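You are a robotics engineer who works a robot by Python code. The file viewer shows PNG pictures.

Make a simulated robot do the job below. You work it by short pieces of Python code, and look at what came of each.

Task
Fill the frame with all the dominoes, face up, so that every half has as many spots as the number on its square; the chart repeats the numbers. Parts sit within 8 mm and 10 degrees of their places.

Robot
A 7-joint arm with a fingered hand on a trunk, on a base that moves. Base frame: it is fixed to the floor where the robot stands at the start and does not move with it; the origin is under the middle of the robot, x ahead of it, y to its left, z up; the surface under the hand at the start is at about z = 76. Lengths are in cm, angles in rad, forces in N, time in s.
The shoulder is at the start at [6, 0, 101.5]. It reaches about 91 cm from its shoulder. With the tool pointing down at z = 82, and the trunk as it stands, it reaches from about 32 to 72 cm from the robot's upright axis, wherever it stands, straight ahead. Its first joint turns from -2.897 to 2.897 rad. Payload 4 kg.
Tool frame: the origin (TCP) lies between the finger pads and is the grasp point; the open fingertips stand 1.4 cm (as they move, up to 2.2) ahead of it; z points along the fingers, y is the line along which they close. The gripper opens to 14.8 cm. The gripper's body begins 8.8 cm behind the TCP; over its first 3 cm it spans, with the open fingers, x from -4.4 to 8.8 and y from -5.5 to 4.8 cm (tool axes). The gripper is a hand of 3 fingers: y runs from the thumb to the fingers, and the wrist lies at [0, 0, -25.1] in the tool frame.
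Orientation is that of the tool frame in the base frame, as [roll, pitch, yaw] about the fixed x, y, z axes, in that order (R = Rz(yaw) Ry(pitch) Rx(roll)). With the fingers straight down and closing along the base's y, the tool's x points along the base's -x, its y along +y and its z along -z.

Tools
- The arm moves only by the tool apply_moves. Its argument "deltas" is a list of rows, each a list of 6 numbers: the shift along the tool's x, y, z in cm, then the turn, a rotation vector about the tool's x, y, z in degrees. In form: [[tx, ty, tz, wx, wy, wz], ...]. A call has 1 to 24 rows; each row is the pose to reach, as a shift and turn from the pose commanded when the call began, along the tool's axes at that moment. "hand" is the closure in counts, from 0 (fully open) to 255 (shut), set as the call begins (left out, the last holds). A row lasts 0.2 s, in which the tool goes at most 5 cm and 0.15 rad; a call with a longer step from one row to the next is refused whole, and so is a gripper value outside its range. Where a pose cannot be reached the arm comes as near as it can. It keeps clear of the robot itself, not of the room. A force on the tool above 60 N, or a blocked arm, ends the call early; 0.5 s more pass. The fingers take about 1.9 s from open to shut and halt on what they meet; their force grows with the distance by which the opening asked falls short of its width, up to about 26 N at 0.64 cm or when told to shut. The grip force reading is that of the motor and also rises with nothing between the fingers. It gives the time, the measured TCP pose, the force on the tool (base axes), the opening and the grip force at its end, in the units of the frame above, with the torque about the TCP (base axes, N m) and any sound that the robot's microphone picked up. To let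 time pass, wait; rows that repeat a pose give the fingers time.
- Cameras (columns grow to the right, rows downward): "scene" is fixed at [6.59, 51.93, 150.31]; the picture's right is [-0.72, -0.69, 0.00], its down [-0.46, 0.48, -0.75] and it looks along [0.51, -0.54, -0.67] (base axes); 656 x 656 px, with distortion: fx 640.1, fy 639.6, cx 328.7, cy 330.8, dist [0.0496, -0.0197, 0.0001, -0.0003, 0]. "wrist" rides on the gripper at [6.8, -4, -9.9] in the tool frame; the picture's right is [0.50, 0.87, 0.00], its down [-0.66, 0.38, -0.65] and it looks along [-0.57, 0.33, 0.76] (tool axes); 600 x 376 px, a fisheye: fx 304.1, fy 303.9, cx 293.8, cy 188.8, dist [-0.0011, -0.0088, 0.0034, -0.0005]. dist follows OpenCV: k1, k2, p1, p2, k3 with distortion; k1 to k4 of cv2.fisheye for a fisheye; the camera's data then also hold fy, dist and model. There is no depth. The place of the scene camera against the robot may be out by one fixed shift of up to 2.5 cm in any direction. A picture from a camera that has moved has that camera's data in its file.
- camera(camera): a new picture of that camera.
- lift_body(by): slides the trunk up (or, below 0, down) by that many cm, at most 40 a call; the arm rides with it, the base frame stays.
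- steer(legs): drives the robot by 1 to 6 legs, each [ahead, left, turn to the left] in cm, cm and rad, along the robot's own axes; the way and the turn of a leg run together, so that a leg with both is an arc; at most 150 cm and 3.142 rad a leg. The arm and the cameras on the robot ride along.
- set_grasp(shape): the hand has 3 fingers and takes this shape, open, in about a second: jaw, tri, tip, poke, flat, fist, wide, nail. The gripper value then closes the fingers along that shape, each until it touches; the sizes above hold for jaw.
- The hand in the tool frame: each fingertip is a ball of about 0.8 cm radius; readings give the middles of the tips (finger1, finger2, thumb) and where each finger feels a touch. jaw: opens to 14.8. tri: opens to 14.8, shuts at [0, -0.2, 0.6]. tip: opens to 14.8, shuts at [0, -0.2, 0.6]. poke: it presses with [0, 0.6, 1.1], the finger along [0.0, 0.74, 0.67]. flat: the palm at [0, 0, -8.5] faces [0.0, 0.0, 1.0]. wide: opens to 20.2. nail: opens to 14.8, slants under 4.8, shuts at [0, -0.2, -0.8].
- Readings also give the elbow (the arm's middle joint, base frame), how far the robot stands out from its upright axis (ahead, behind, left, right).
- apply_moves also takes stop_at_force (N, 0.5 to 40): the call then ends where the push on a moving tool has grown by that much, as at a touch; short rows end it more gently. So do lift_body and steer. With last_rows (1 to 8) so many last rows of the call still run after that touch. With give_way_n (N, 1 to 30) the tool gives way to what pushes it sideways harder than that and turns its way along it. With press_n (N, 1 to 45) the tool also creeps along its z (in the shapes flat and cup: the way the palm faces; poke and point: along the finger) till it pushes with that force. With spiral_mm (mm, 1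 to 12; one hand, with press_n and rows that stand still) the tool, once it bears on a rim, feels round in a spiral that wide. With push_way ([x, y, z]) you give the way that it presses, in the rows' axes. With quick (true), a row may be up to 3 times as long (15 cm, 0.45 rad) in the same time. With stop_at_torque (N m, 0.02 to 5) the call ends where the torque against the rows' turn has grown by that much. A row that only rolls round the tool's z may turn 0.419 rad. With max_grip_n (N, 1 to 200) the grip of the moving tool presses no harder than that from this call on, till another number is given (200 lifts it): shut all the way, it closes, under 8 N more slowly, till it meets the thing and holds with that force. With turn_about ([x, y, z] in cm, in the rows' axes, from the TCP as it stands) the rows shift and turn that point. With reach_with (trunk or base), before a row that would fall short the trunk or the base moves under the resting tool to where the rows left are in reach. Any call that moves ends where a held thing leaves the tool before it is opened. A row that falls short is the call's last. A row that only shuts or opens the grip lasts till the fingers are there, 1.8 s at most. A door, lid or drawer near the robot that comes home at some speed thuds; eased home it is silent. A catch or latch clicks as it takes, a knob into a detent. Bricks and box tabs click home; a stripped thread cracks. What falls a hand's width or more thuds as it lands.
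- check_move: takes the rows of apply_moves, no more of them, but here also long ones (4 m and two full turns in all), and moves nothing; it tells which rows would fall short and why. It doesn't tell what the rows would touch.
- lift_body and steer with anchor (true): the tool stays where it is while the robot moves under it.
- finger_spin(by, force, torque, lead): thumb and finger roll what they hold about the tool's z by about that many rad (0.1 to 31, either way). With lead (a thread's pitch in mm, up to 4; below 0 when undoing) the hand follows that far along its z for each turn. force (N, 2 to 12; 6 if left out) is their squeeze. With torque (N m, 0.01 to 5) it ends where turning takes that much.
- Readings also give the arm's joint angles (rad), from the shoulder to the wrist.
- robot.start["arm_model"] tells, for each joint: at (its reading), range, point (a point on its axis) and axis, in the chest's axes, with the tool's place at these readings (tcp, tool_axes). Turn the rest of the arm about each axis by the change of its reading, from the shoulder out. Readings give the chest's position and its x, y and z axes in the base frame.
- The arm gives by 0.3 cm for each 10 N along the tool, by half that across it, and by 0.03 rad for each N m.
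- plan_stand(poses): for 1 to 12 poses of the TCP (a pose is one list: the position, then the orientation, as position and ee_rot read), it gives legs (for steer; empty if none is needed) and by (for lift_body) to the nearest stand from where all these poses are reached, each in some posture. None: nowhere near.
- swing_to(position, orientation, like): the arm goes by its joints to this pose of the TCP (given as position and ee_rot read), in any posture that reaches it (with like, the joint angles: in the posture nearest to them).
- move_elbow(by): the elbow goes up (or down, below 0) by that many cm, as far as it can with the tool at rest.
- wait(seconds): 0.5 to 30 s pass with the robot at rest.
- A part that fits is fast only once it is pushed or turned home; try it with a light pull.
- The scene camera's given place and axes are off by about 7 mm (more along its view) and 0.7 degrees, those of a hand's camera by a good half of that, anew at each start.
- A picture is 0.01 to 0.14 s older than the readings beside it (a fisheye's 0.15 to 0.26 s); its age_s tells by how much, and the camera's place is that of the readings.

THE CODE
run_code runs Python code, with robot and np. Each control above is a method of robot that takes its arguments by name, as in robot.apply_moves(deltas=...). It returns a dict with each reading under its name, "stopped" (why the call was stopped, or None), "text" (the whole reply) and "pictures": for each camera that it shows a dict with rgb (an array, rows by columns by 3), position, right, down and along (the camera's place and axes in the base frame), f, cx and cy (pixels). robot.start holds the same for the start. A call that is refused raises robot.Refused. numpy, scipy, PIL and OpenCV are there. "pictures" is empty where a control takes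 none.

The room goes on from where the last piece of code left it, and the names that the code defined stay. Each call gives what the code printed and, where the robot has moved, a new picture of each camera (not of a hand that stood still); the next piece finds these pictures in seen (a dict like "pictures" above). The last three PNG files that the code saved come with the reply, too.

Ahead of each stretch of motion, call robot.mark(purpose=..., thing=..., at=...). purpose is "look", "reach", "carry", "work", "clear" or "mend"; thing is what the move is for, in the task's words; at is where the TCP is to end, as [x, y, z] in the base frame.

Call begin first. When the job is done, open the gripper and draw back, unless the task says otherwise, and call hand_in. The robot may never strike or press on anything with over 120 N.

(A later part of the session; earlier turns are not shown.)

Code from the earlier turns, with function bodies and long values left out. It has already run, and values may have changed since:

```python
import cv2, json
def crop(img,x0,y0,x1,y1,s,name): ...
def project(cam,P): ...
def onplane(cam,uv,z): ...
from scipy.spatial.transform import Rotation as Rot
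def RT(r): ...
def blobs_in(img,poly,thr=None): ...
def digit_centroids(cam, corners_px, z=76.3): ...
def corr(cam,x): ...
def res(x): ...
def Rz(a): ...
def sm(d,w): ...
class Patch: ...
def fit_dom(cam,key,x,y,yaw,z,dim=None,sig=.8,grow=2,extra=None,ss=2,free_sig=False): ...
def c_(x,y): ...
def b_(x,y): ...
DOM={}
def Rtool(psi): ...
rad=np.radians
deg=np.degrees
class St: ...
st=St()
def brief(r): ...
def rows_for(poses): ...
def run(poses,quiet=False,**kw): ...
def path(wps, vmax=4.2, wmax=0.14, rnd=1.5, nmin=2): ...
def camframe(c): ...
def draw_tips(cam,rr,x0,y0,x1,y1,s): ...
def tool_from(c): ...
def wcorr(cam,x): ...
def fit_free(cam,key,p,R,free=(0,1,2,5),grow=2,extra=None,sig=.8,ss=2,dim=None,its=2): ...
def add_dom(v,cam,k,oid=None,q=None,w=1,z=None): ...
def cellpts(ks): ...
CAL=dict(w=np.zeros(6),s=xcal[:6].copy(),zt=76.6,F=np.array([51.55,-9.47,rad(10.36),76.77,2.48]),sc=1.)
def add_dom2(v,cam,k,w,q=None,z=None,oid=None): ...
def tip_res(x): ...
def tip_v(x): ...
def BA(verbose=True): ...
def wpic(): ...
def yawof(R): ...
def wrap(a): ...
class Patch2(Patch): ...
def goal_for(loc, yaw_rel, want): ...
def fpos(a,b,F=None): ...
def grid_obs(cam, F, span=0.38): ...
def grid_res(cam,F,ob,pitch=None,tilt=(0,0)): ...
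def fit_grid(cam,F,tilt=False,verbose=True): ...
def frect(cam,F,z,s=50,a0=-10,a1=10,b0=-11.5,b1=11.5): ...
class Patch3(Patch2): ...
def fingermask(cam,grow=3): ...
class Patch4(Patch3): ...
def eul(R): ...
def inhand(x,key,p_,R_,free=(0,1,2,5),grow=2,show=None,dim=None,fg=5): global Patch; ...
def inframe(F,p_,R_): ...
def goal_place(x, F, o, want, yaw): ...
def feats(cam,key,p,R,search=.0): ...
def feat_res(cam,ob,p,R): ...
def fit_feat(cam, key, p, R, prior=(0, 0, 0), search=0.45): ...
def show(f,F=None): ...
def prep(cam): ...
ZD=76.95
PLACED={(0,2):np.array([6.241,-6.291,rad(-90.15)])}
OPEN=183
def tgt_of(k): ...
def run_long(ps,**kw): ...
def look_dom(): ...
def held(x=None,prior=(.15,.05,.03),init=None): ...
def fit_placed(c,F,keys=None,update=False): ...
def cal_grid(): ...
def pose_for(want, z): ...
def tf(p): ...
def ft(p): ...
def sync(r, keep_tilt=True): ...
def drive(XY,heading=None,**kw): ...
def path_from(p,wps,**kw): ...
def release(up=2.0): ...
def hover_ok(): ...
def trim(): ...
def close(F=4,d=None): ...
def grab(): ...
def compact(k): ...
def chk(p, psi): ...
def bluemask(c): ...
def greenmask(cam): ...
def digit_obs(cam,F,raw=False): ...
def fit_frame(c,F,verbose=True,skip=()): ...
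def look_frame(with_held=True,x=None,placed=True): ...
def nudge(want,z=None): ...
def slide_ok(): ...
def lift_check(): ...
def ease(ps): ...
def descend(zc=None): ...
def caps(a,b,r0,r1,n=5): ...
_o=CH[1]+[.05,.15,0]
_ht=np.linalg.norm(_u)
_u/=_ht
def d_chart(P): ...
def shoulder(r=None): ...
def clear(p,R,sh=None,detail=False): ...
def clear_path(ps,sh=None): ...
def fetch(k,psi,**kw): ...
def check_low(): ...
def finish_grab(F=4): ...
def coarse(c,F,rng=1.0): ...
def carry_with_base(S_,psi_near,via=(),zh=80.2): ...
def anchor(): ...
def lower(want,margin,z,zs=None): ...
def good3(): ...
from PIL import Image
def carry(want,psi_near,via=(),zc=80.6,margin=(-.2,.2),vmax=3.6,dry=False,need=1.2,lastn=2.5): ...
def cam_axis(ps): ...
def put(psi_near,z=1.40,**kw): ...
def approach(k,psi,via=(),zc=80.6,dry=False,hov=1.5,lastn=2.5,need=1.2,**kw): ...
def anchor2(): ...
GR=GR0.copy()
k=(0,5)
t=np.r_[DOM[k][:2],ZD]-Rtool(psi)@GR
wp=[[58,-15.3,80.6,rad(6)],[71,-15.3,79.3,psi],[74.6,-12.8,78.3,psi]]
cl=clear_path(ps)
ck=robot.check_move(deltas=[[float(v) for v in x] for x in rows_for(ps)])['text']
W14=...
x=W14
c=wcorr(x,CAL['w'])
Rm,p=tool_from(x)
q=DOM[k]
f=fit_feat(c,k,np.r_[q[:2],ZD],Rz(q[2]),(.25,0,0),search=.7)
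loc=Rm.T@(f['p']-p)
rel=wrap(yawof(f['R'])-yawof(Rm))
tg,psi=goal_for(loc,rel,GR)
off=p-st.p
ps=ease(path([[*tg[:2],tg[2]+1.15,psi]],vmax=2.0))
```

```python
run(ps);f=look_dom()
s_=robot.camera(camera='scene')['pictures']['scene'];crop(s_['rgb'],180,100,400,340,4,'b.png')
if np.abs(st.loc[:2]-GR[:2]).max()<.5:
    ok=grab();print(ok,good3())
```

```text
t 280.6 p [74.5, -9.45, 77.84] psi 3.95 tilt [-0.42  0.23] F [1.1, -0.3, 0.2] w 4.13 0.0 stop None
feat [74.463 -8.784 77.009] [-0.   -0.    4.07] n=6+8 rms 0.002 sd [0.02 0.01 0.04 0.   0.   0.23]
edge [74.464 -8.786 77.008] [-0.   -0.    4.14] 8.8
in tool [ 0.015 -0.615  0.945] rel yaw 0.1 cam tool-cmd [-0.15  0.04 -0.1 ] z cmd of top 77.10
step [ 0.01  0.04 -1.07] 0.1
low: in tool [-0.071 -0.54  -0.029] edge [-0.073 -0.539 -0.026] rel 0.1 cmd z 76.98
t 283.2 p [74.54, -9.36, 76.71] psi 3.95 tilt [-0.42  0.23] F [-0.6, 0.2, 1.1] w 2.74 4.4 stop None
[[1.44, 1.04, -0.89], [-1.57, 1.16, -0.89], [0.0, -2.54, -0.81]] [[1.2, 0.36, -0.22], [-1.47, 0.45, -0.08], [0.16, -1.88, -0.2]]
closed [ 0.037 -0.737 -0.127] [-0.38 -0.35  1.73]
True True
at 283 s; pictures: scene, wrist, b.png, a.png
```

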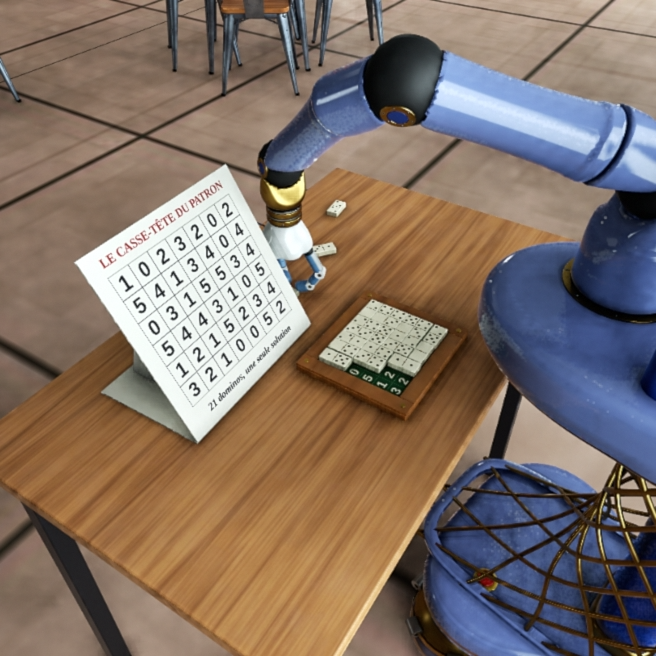

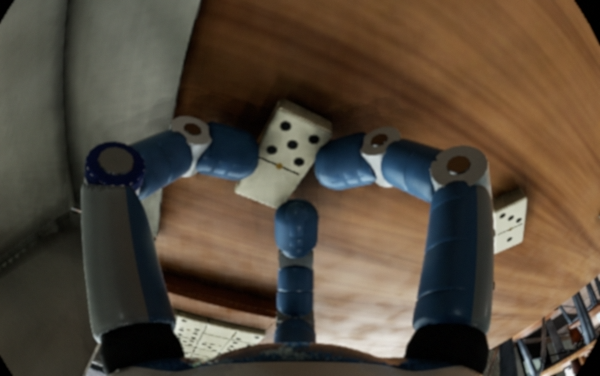

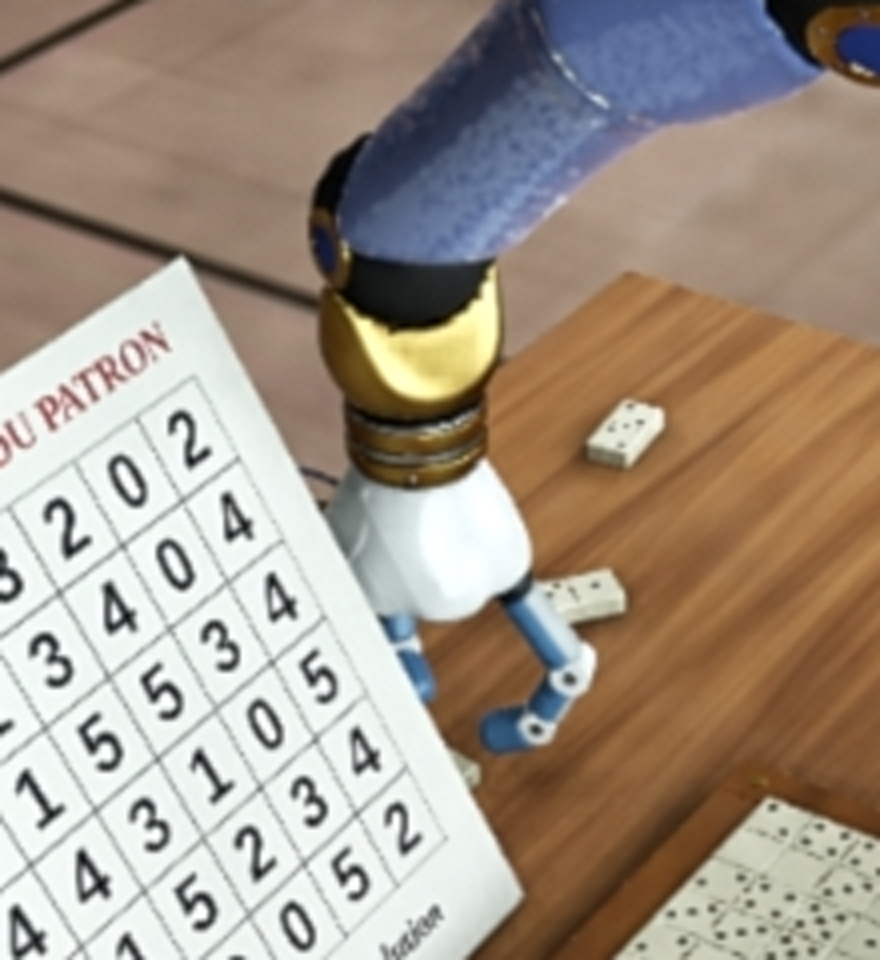

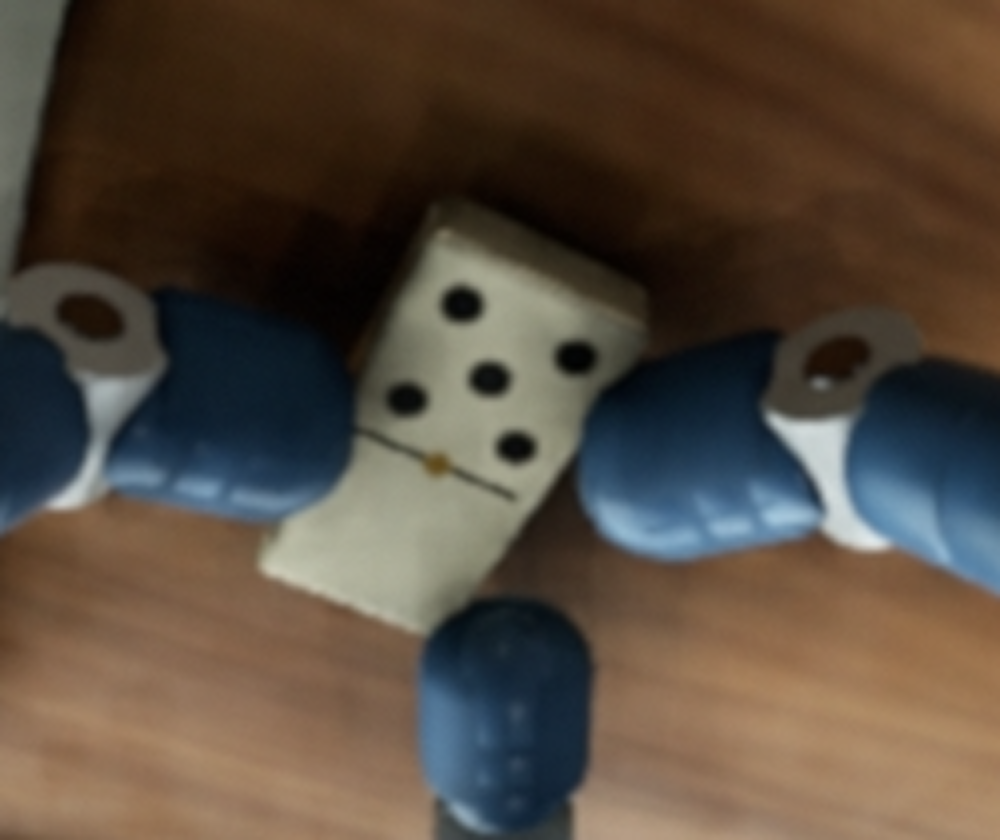

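```python
print(tgt_of((0,5)))
WANT=[.26,7.2,np.pi];MG=[-.28,.02]
via=[[74.5,-11.5,78.4,st.psi],[72.5,-16,80.2,rad(12)],[62,-17,80.6,rad(75)]]
print(put(rad(190),via=via,need=.85))
```

```text
[0.         7.44       3.14159265]
30 rows, psi 188.7 chart (np.float64(0.9854699045877675), np.int64(35), array([74.4, -6.7, 87.9,  2.2]), 2) cam-axis 32.7
would fall short: row 14, 15, 16 (row 14: joint 7 at its end (1 is at the shoulder); short by 0.6 cm and 1.152 rad; another posture of the arm reaches the last pose; with reach_with the robot looks for a place from which the rows are in reach)
NOT MOVED
False
at 283 s; pictures: scene, wrist
```

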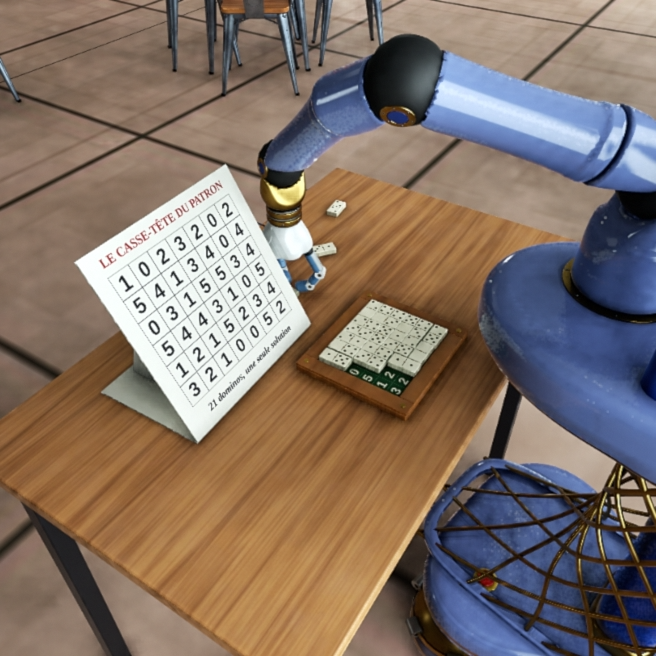

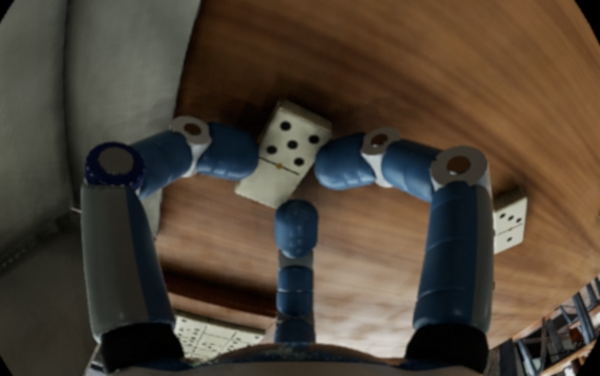

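```python
def rows_for(poses):
    rows=np.array([np.r_[st.R.T@(p-st.p),deg(Rot.from_matrix(st.R.T@R).as_rotvec())] for p,R in poses])
    if np.abs(rows[:,3:5]).max()<1e-3: rows[:,5]=deg(np.unwrap(rad(np.r_[0,rows[:,5]])))[1:]
    return [list(r.round(4)) for r in rows]
print(st.last['joint angles'])
print(put(rad(190),via=via,need=.85))
```

```text
[-0.763, 1.161, -0.675, 1.475, 0.892, 0.84, 1.264]
30 rows, psi 188.7 chart (np.float64(0.9854699045877675), np.int64(35), array([74.4, -6.7, 87.9,  2.2]), 2) cam-axis 32.7
every row is in reach
t 290.2 p [50.12, -1.13, 79.57] psi -171.14 tilt [-0.48  0.13] F [0.4, -0.2, -0.1] w 2.59 4.2 stop None
[[1.4, 1.0, -0.95], [-1.6, 0.98, -0.97], [0.0, -2.54, -0.81]] [[1.18, 0.43, -0.04], [-1.22, 0.38, -0.21], [0.09, -2.0, -0.01]]
frame [51.588 -9.081 77.042] yaw 10.31 lines 35 digits 2 pips 48 med 0.13
held: in tool [ 0.04  -0.802 -0.139] rel [-4.9  -2.04 -0.23] n=6+6 rms 0.006 sd [0.02 0.02 0.04 0.77 0.59 0.35]
held in frame [-0.05   7.056  2.626] [ -5.16  -2.42 178.26] mid [-0.072  7.106]
   (0, 2) [ 6.24 -6.27] yaw -90.2 moved [-0.01  0.01] -0.1 n=3+8 rms 0.003
   (4, 4) [ 2.65 -7.48] yaw -180.0 moved [0. 0.] 0.0 n=9+8 rms 0.002
   (0, 3) [ 2.65 -5.08] yaw -179.9 moved [ 0.01 -0.  ] 0.1 n=4+8 rms 0.002
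   (2, 4) [ 5.04 -2.68] yaw -179.9 moved [-0.  0.] 0.1 n=5+5 rms 0.003
   (5, 5) [ 1.45 -1.49] yaw -90.0 moved [ 0.01 -0.01] -0.0 n=11+8 rms 0.002
   (0, 1) [-0.96 -3.89] yaw 89.9 moved [ 0.   -0.01] -0.1 n=2+8 rms 0.001
   (3, 5) [-2.16 -0.29] yaw 180.0 moved [-0.   -0.01] -0.0 n=7+8 rms 0.002
   (1, 4) [0.23 2.11] yaw -179.9 moved [-0.01 -0.  ] 0.1 n=5+8 rms 0.003
   (0, 4) [5.04 4.51] yaw -180.0 moved [-0.   -0.01] 0.0 n=3+8 rms 0.003
   (3, 4) [0.21 4.52] yaw 179.8 moved [-0.02 -0.  ] -0.2 n=3+0 rms 0.002
   (1, 5) [4.98 7.17] yaw -178.8 moved [-0.02 -0.01] 0.0 n=5+8 rms 0.019
step [ 0.01  0.12 -1.18] [ 0.28  0.03 -0.05] 1.7
t 291.8 p [50.32, -1.11, 78.19] psi -169.71 tilt [-0.32  0.15] F [-0.5, 1.0, -0.1] w 2.65 3.8 stop None
[[1.43, 1.07, -0.89], [-1.57, 1.06, -0.96], [0.0, -2.54, -0.81]] [[1.21, 0.49, -0.11], [-1.27, 0.35, -0.26], [0.15, -2.1, -0.09]]
frame [51.582 -8.992 77.116] yaw 10.37 lines 33 digits 2 pips 42 med 0.11
held: in tool [ 0.022 -0.739 -0.132] rel [-4.24 -2.01 -0.11] n=6+7 rms 0.004 sd [0.02 0.02 0.04 0.73 0.55 0.35]
held in frame [0.218 7.221 1.393] [ -4.46  -2.32 179.82] mid [0.196 7.264]
frame [51.691 -9.074 77.288] yaw 10.41 lines 24 digits 2 pips 52 med 0.08
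   (0, 2) [ 6.24 -6.28] yaw -90.2 moved [-0.    0.01] -0.1 n=3+8 rms 0.004
   (4, 4) [ 2.65 -7.48] yaw 180.0 moved [ 0.01 -0.  ] -0.0 n=9+8 rms 0.003
   (0, 3) [ 2.65 -5.08] yaw -179.9 moved [0. 0.] 0.1 n=4+8 rms 0.002
   (2, 4) [ 5.04 -2.68] yaw 180.0 moved [-0.  0.] -0.0 n=6+6 rms 0.002
   (3, 3) [ 5.04 -0.26] yaw 0.6 moved [-0.    0.02] 0.6 n=2+0 rms 0.003
   (5, 5) [ 1.44 -1.48] yaw -90.0 moved [ 0. -0.] -0.0 n=11+8 rms 0.002
   (0, 1) [-0.96 -3.88] yaw 89.9 moved [ 0. -0.] -0.1 n=2+8 rms 0.001
   (3, 5) [-2.17 -0.28] yaw -180.0 moved [-0.01  0.  ] 0.0 n=6+8 rms 0.001
   (1, 4) [0.22 2.12] yaw -180.0 moved [-0.01  0.  ] 0.0 n=5+8 rms 0.002
   (0, 4) [5.02 4.51] yaw -180.0 moved [-0.02 -0.01] 0.0 n=3+8 rms 0.004
   (3, 4) [0.24 4.52] yaw 180.0 moved [ 0.01 -0.  ] -0.0 n=5+8 rms 0.002
   (1, 5) [5.02 7.17] yaw 179.8 moved [ 0.03 -0.01] -1.4 n=6+8 rms 0.005
   (0, 5) [0.18 7.25] yaw -178.9 moved [-0.02 -0.01] 1.3 n=6+8 rms 0.002
check [0.183 7.256 1.091] [  -0.24   -0.11 -178.85] n=6+8 rms 0.002 sd [0.03 0.03 0.06 0.83 0.78 0.33]
True
at 294 s; pictures: scene, wrist, a.png, b.png
```

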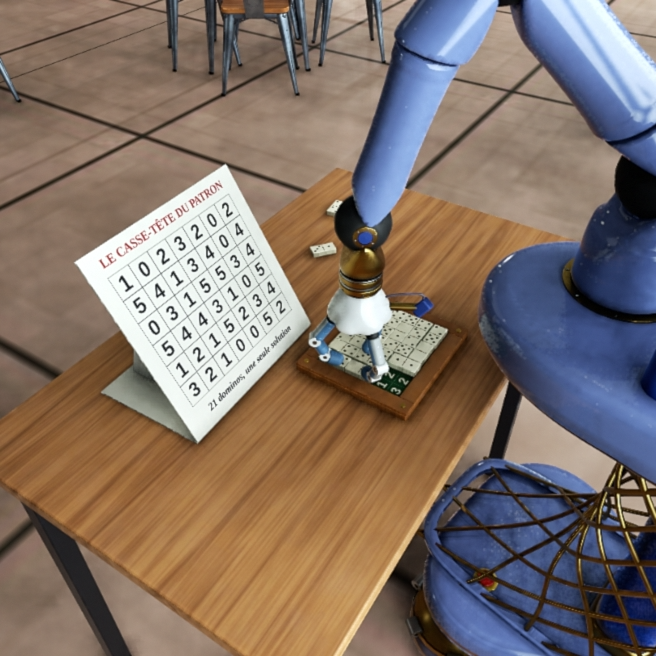

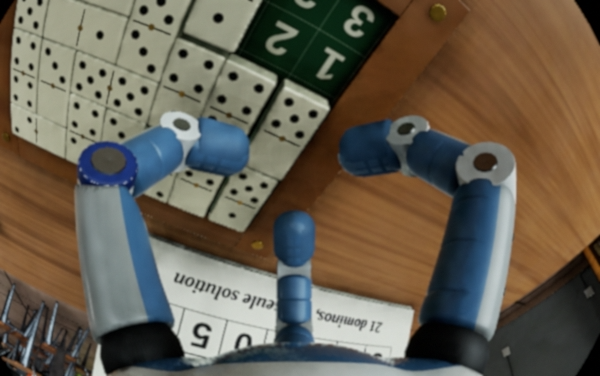

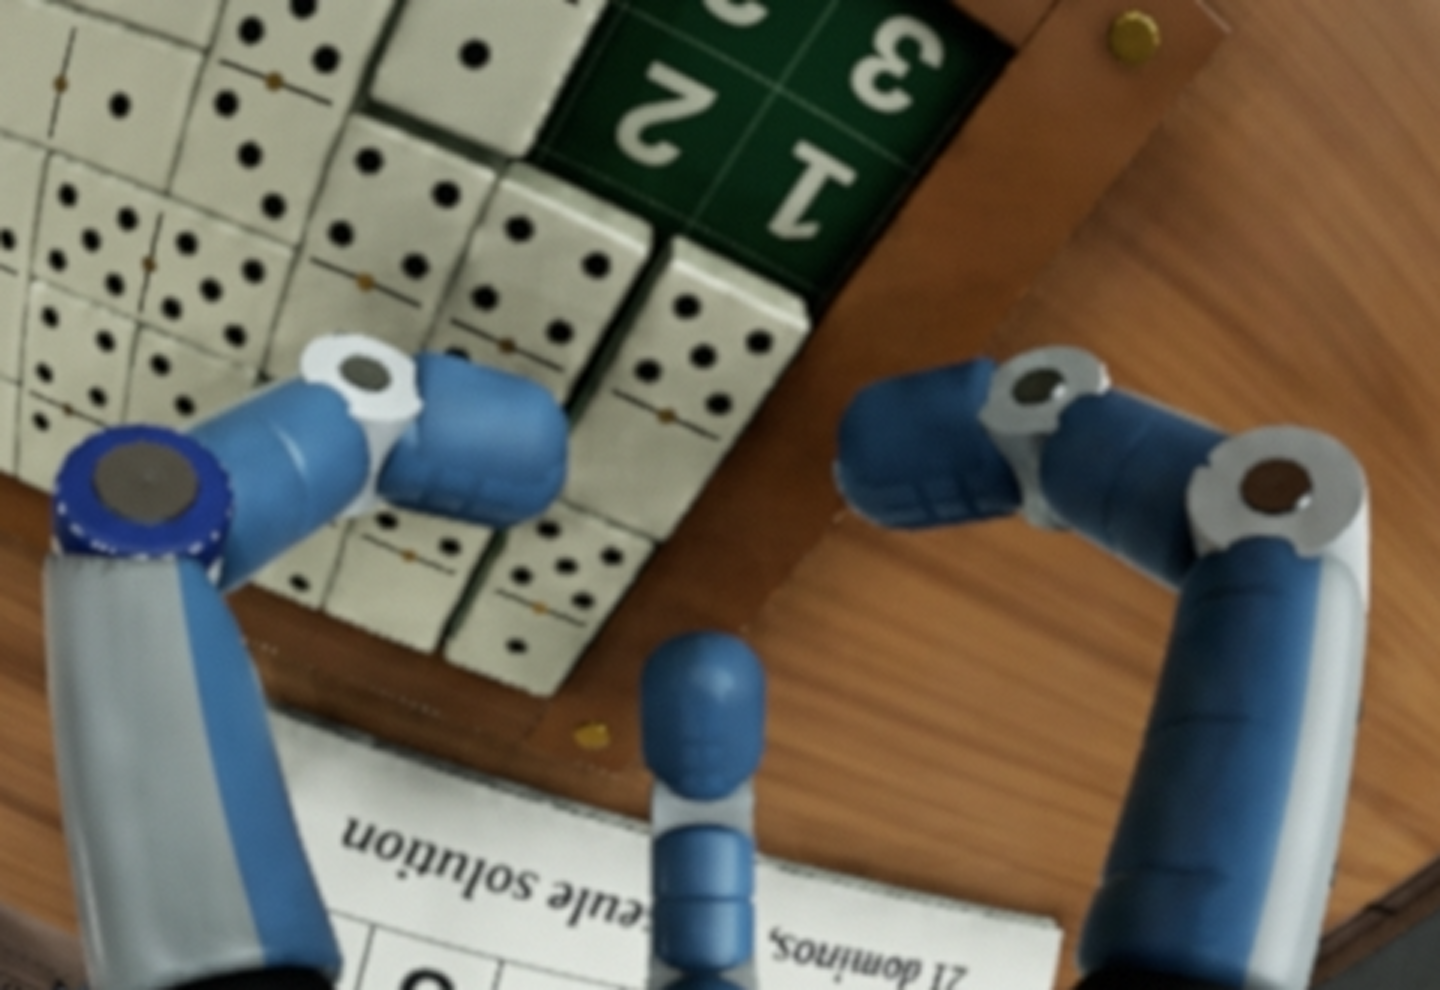

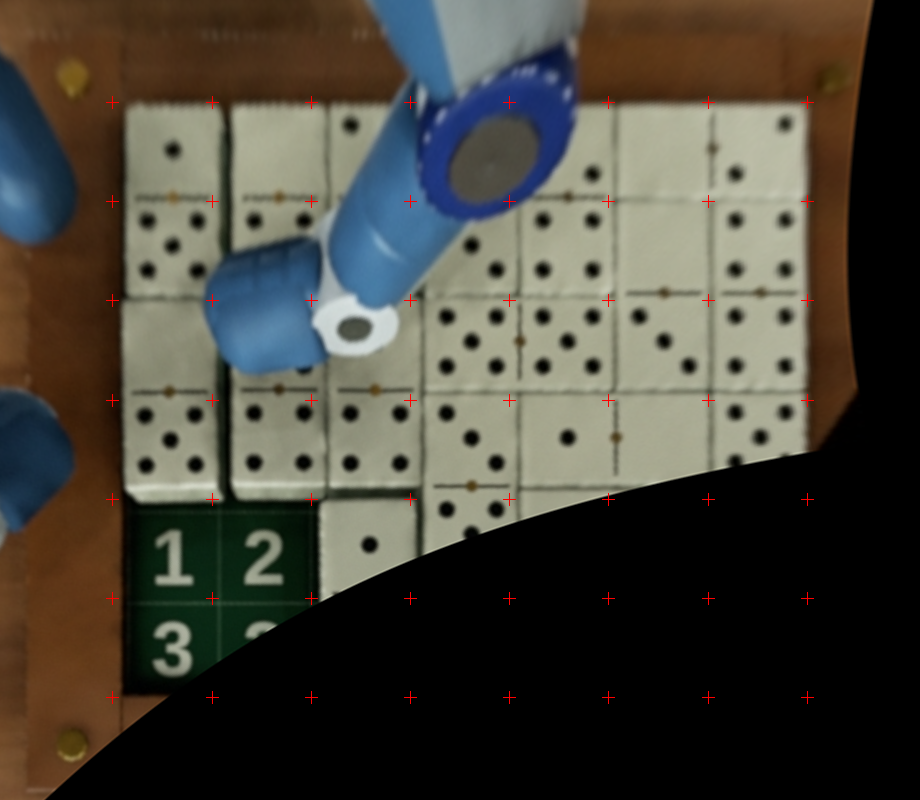

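```python
anchor2()
ok=fetch((2,2),rad(107.8),via=[[58,-16,80.6,rad(160)]],need=2.5);print(ok,good3() if ok is not None else None)
```

```text
17 rows, chart clearance (np.float64(7.3454183156633635), np.int64(19), array([59.7, -8.4, 82.1,  1. ]), 4) cam-axis 32.2
every row is in reach
t 297.4 p [87.82, -35.84, 77.94] psi 107.72 tilt [-0.48  0.45] F [1.3, 0.0, -0.2] w 4.19 0.1 stop None
feat [ 87.589 -36.302  76.936] [  0.    -0.   -72.15] n=5+8 rms 0.003 sd [0.02 0.02 0.03 0.   0.   0.15]
edge [ 87.583 -36.294  76.952] [  0.    -0.   -72.18] 9.9
in tool [-0.182 -0.365  1.076] rel yaw -179.9 cam tool-cmd [ 0.03 -0.1  -0.33] z cmd of top 77.27
step [ 0.26 -0.11 -1.2 ] 0.1
low: in tool [ 0.049 -0.493 -0.142] edge [ 0.058 -0.498 -0.155] rel -179.9 cmd z 77.15
t 299.6 p [87.97, -35.97, 76.67] psi 107.77 tilt [-0.39  0.17] F [-0.4, -0.3, 0.2] w 2.97 3.9 stop None
[[1.97, 1.13, -0.81], [-1.67, 1.01, -0.82], [-0.09, -2.49, -0.73]] [[1.75, 0.45, -0.04], [-1.44, 0.41, -0.08], [0.03, -1.97, -0.29]]
closed [ 0.034 -0.718 -0.131] [  0.27  -0.33 178.43]
True True
at 300 s; pictures: scene, wrist, a.png
```

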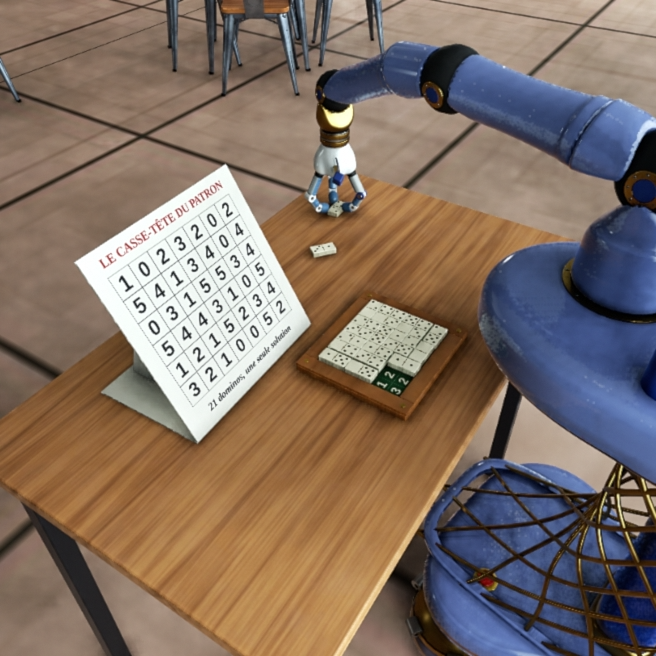

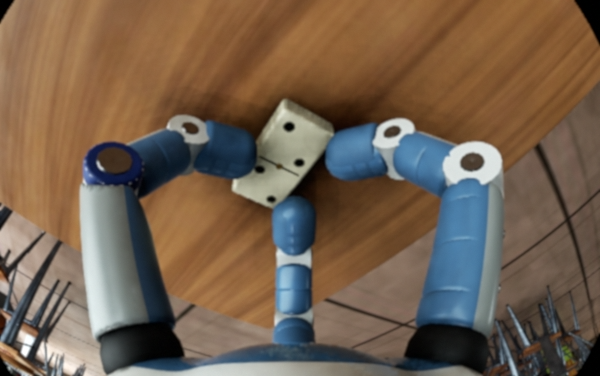

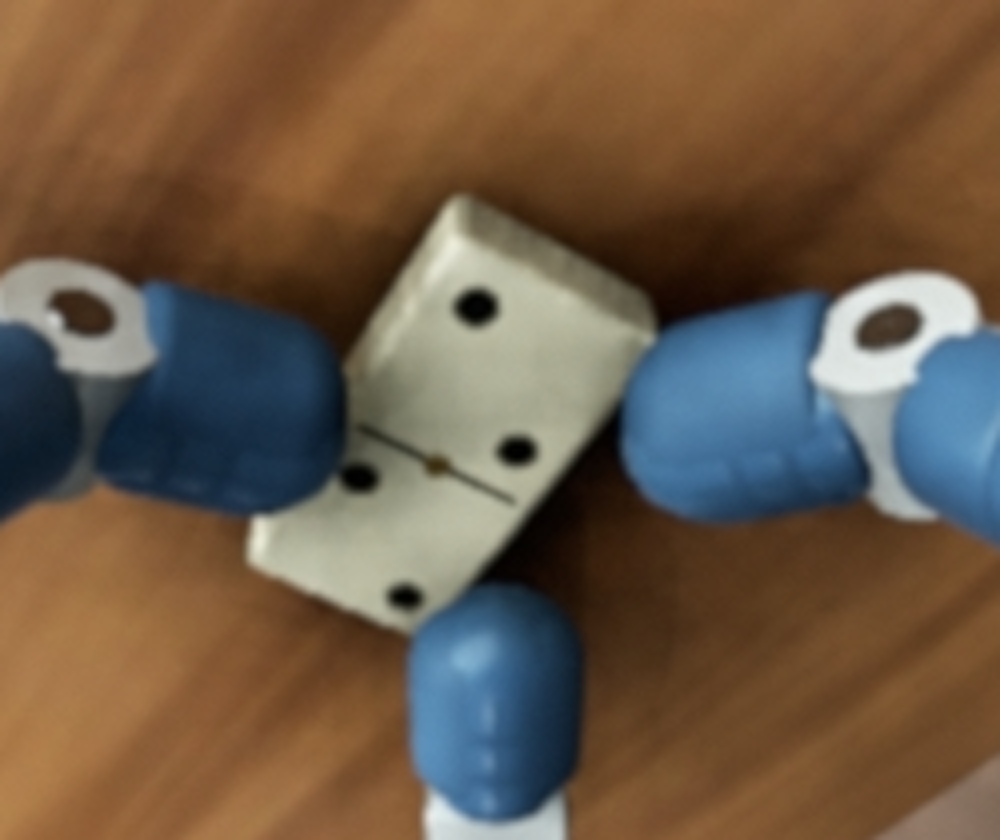

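```python
print(tgt_of((2,2)))
WANT=[-4.84,4.48,0.];MG=[0,.45]
print(put(rad(10),via=[[60,-17,80.6,rad(42)]],need=2.5))
```

```text
[-4.96        4.96        3.14159265]
21 rows, psi 12.0 chart (np.float64(8.244210035655845), np.int64(45), array([ 65. , -11.2,  91.1,   2. ]), 12) cam-axis 42.5
every row is in reach
t 304.5 p [45.99, -5.92, 79.5] psi 12.03 tilt [-0.45  0.47] F [-0.3, -0.7, -0.2] w 2.69 4.4 stop None
[[1.48, 1.06, -0.95], [-1.5, 0.97, -0.96], [-0.09, -2.49, -0.73]] [[1.3, 0.32, -0.22], [-1.28, 0.39, -0.19], [-0.09, -2.03, -0.06]]
frame [51.303 -9.221 76.997] yaw 10.40 lines 10 digits 0 pips 64 med 0.13
held: in tool [ 0.088 -0.768 -0.086] rel [   4.58    0.24 -179.75] n=4+7 rms 0.004 sd [0.03 0.02 0.05 0.77 0.41 0.17]
held in frame [-4.553  4.906  2.572] [   3.94   -0.08 -178.06] mid [-4.552  4.868]
   (0, 2) [ 6.25 -6.27] yaw -90.1 moved [0.01 0.01] 0.1 n=3+8 rms 0.002
   (4, 4) [ 2.65 -7.47] yaw 179.9 moved [0.01 0.02] -0.1 n=9+8 rms 0.004
   (0, 3) [ 2.65 -5.07] yaw 179.9 moved [0.01 0.01] -0.1 n=4+8 rms 0.003
   (2, 4) [ 5.05 -2.69] yaw 179.9 moved [ 0.01 -0.01] -0.1 n=7+8 rms 0.001
   (3, 3) [ 5.04 -0.29] yaw -0.1 moved [ 0.   -0.01] -0.1 n=7+8 rms 0.001
   (5, 5) [ 1.44 -1.48] yaw -90.0 moved [0. 0.] 0.0 n=10+8 rms 0.003
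   (2, 3) [-3.36 -3.85] yaw -89.8 moved [0.   0.03] 0.6 n=2+4 rms 0.003
   (2, 5) [-6.01 -6.24] yaw 90.4 moved [0.02 0.03] 0.2 n=7+6 rms 0.004
   (3, 5) [-2.2  -0.27] yaw 179.9 moved [-0.04  0.01] -0.1 n=2+0 rms 0.017
   (1, 2) [5.04 2.11] yaw 0.0 moved [ 0.   -0.01] 0.0 n=3+6 rms 0.001
   (1, 4) [0.22 2.11] yaw -179.9 moved [-0.02 -0.01] 0.1 n=5+8 rms 0.012
   (3, 4) [0.24 4.51] yaw 179.9 moved [-0.   -0.01] -0.1 n=8+8 rms 0.007
   (0, 5) [0.18 7.25] yaw -178.9 moved [-0.   -0.01] -0.0 n=6+8 rms 0.001
step [-0.32  0.01 -1.12] [ 0.08 -0.44 -0.05] -1.9
t 306.6 p [45.83, -6.45, 78.29] psi 10.08 tilt [-0.34  0.61] F [-0.1, 3.5, 1.0] w 2.69 3.9 stop None
[[1.5, 0.98, -0.88], [-1.5, 0.97, -0.96], [-0.09, -2.49, -0.73]] [[1.25, 0.33, -0.1], [-1.31, 0.33, -0.22], [0.03, -2.16, -0.09]]
frame [51.369 -9.247 77.197] yaw 10.41 lines 0 digits 0 pips 61 med 0.10
held: in tool [ 0.107 -0.799 -0.102] rel [   4.41   -0.12 -179.57] n=4+7 rms 0.002 sd [0.02 0.02 0.04 0.72 0.4  0.17]
held in frame [-4.831  4.593  1.348] [   3.89   -0.37 -179.86] mid [-4.834  4.556]
frame [51.418 -9.242 77.108] yaw 10.28 lines 16 digits 1 pips 57 med 0.14
   (0, 2) [ 6.26 -6.29] yaw -90.1 moved [ 0.02 -0.01] 0.1 n=3+8 rms 0.003
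   (4, 4) [ 2.66 -7.48] yaw 179.9 moved [ 0.01 -0.  ] -0.1 n=7+8 rms 0.002
   (0, 3) [ 2.65 -5.08] yaw -179.9 moved [ 0.01 -0.  ] 0.1 n=3+8 rms 0.001
   (2, 4) [ 5.05 -2.69] yaw 179.9 moved [ 0.01 -0.01] -0.1 n=7+8 rms 0.002
   (3, 3) [ 5.04 -0.29] yaw -0.0 moved [-0.   -0.01] -0.0 n=6+8 rms 0.002
   (5, 5) [ 1.44 -1.48] yaw -89.9 moved [-0. -0.] 0.1 n=11+8 rms 0.003
   (2, 5) [-6.   -6.26] yaw 89.9 moved [0.02 0.01] -0.3 n=7+8 rms 0.004
   (1, 4) [0.21 2.11] yaw 180.0 moved [-0.02 -0.01] -0.0 n=6+8 rms 0.002
   (3, 4) [0.23 4.52] yaw 179.9 moved [-0.01 -0.  ] -0.1 n=7+8 rms 0.002
   (1, 1) [-4.83  2.12] yaw -179.8 moved [ 0.   -0.13] -0.6 n=2+5 rms 0.001
   (0, 5) [0.17 7.24] yaw -179.0 moved [-0.01 -0.01] -0.1 n=6+6 rms 0.001
   (2, 2) [-4.9   4.52] yaw 179.9 moved [-0.06 -0.04] -0.2 n=5+8 rms 0.004
check [-4.886  4.521  1.122] [ -0.35   0.58 179.98] n=5+8 rms 0.002 sd [0.04 0.03 0.08 0.64 0.66 0.18]
True
at 308 s; pictures: scene, wrist, a.png, b.png
```

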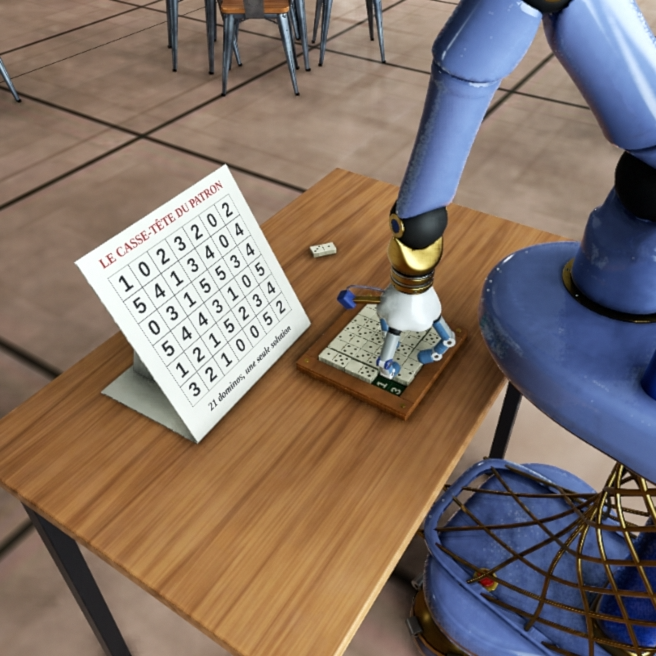

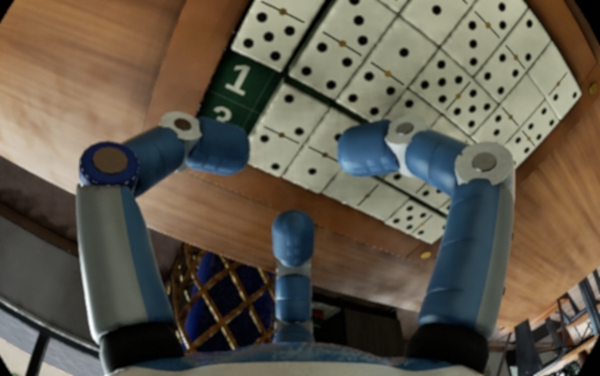

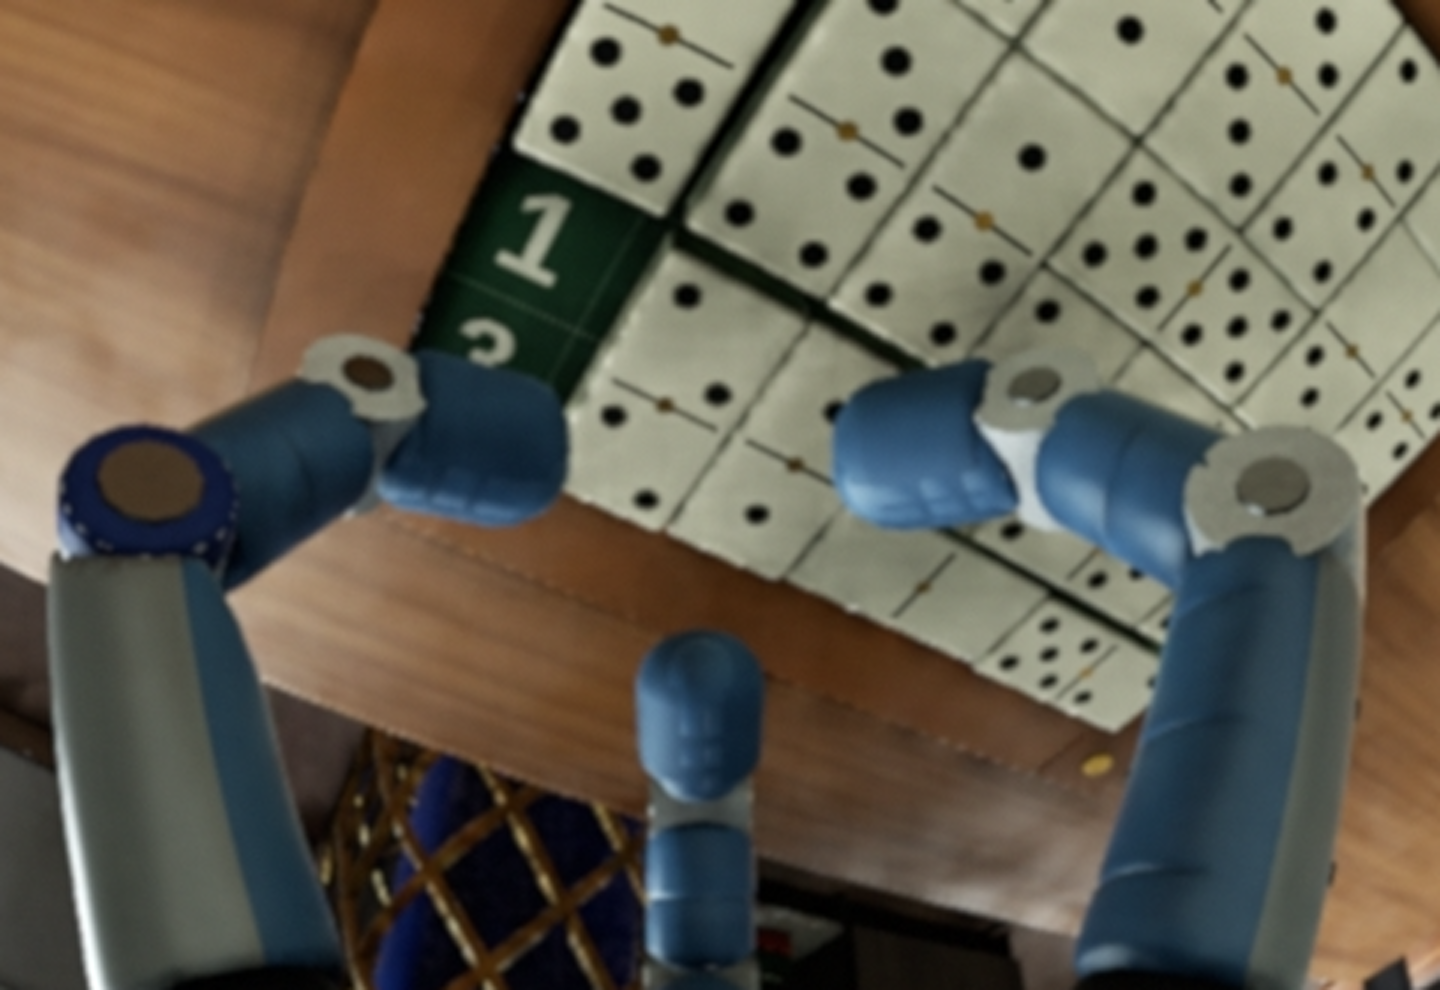

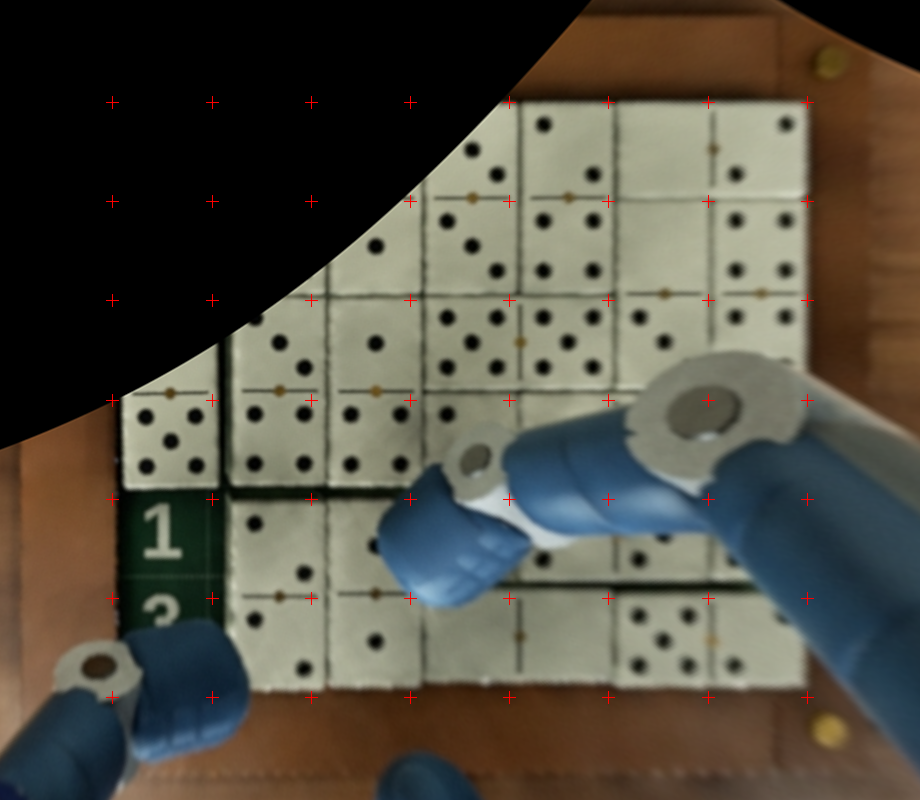

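```python
anchor2();PLACED[(1,1)]=np.array([-4.83,2.12,np.pi])
ok=fetch((1,3),rad(63.6),via=[[60,-16,80.6,rad(35)]],need=2.5);print(ok,good3() if ok is not None else None)
```

```text
13 rows, chart clearance (np.float64(5.593444045313401), np.int64(45), array([ 69.8, -10.9,  91.2,   2. ]), 7) cam-axis 42.5
every row is in reach
t 311.4 p [79.23, -23.05, 78.12] psi 63.66 tilt [-0.29  0.27] F [-0.8, -0.1, -1.2] w 4.06 0.1 stop None
feat [ 78.804 -23.005  76.864] [-0.   -0.   63.41] n=5+8 rms 0.003 sd [0.   0.02 0.04 0.   0.   0.18]
edge [ 78.802 -22.981  76.902] [-0.   -0.   63.29] 9.1
in tool [-0.038 -0.456  1.276] rel yaw -0.3 cam tool-cmd [-0.01  0.05 -0.19] z cmd of top 77.07
step [ 0.09 -0.09 -1.4 ] -0.3
low: in tool [ 0.128 -0.539 -0.152] edge [ 0.137 -0.548 -0.167] rel 0.3 cmd z 76.95
t 314.2 p [79.24, -23.28, 76.81] psi 63.71 tilt [-0.34  0.17] F [0.2, -0.2, 1.5] w 2.91 4.0 stop None
[[1.76, 1.16, -0.94], [-1.78, 1.16, -0.99], [0.01, -2.35, -0.81]] [[1.54, 0.47, -0.07], [-1.58, 0.48, -0.27], [0.0, -1.92, -0.2]]
closed [ 0.008 -0.649 -0.075] [-0.47  0.    0.18]
True False
at 314 s; pictures: scene, wrist, a.png
```

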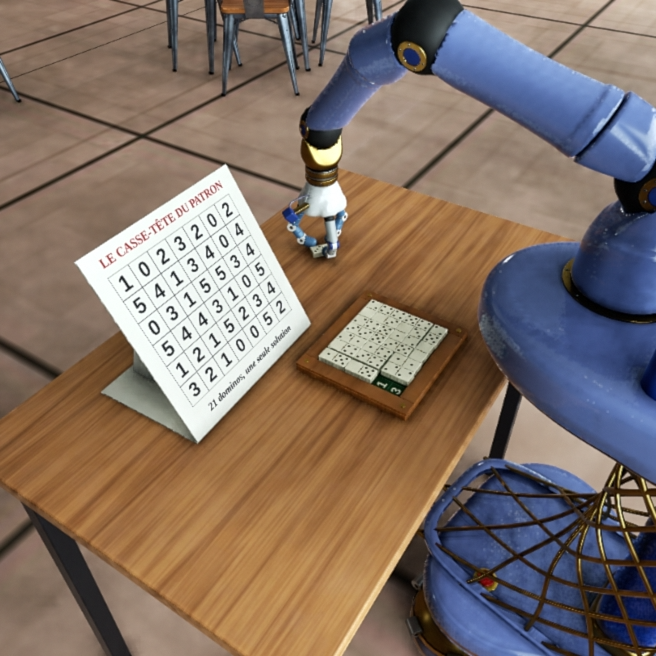

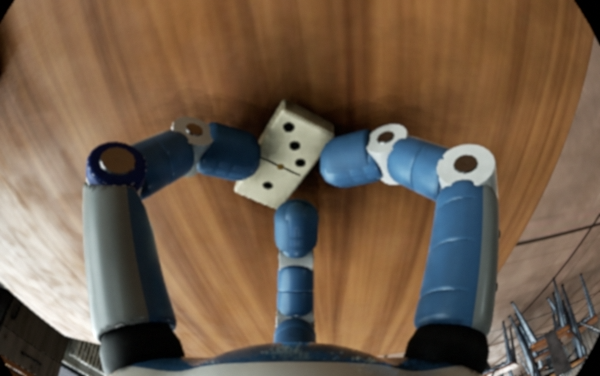

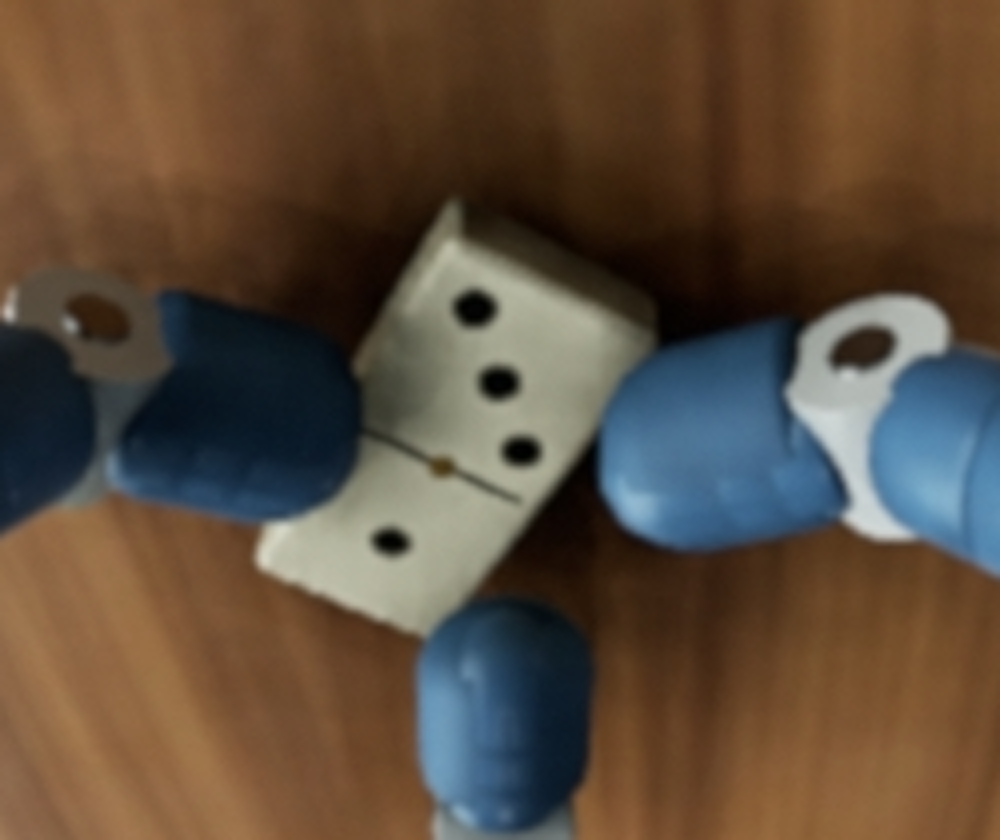

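```python
print(tgt_of((1,3)))
WANT=[-4.86,7.2,np.pi];MG=[0,0]
if lift_check(): print(carry(WANT,rad(190),margin=MG,via=[[60,-17,80.6,rad(125)]],need=2.5),hover_ok())
```

```text
[-4.96        7.44        3.14159265]
t 315.5 p [79.35, -23.23, 77.85] psi 63.71 tilt [-0.34  0.17] F [0.2, -0.1, 0.6] w 2.83 4.1 stop None
[[1.76, 1.16, -0.94], [-1.7, 1.09, -0.86], [0.01, -2.35, -0.81]] [[1.59, 0.4, -0.08], [-1.43, 0.51, -0.1], [0.36, -2.0, -0.08]]
held: in tool [ 0.047 -0.71  -0.084] rel [-2.68 -1.07  0.84] n=5+7 rms 0.002 sd [0.   0.04 0.05 0.68 0.49 0.21]
22 rows, psi 189.5 chart (np.float64(7.114894893949978), np.int64(4), array([ 66.6, -12.6,  84.9,   1.2]), 9) cam-axis 28.5
every row is in reach
t 320.2 p [45.18, -2.23, 79.51] psi -170.40 tilt [-0.59  0.05] F [0.8, -0.7, -0.3] w 2.8 4.3 stop None
[[1.57, 1.16, -0.88], [-1.72, 1.1, -0.94], [0.01, -2.35, -0.81]] [[1.41, 0.48, -0.24], [-1.37, 0.55, -0.18], [0.13, -2.04, -0.1]]
frame [51.519 -9.003 76.935] yaw 10.66 lines 0 digits 0 pips 68 med 0.11
held: in tool [ 0.019 -0.693 -0.068] rel [-3.14 -2.02  0.58] n=5+6 rms 0.002 sd [0.03 0.02 0.05 0.67 0.48 0.2 ]
held in frame [-5.     7.045  2.585] [ -3.19  -2.53 179.4 ] mid [-5.024  7.076]
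   (0, 2) [ 6.22 -6.26] yaw -90.3 moved [-0.02  0.03] -0.2 n=3+8 rms 0.004
   (4, 4) [ 2.64 -7.46] yaw -179.9 moved [-0.    0.02] 0.1 n=9+8 rms 0.005
   (0, 3) [ 2.64 -5.07] yaw -179.7 moved [-0.    0.01] 0.3 n=4+8 rms 0.004
   (2, 4) [ 5.03 -2.69] yaw -179.7 moved [-0.02 -0.01] 0.3 n=6+8 rms 0.022
   (5, 5) [ 1.44 -1.48] yaw -90.1 moved [ 0. -0.] -0.3 n=3+0 rms 0.002
   (4, 5) [-2.15 -7.47] yaw 0.0 moved [0.01 0.01] 0.0 n=10+8 rms 0.003
   (0, 1) [-0.94 -3.87] yaw 90.3 moved [0.02 0.01] 0.3 n=2+8 rms 0.003
   (2, 3) [-3.36 -3.88] yaw -89.9 moved [0. 0.] 0.5 n=6+8 rms 0.002
   (2, 5) [-6.01 -6.28] yaw 90.1 moved [-0.01 -0.02] 0.1 n=8+8 rms 0.002
   (3, 5) [-2.16 -0.28] yaw 180.0 moved [-0.  0.] -0.0 n=6+7 rms 0.002
   (0, 4) [5.02 4.51] yaw 179.9 moved [-0.02 -0.01] -0.1 n=4+8 rms 0.003
   (3, 4) [0.24 4.52] yaw 180.0 moved [-0. -0.] -0.0 n=6+8 rms 0.003
   (1, 5) [5.02 7.18] yaw -179.6 moved [-0.01  0.  ] 0.6 n=6+8 rms 0.005
   (1, 1) [-4.82  2.13] yaw -180.0 moved [0.01 0.01] 0.0 n=2+8 rms 0.003
   (0, 5) [0.17 7.26] yaw -178.6 moved [0.   0.01] 0.4 n=4+8 rms 0.007
True True
at 320 s; pictures: scene, wrist, a.png
```

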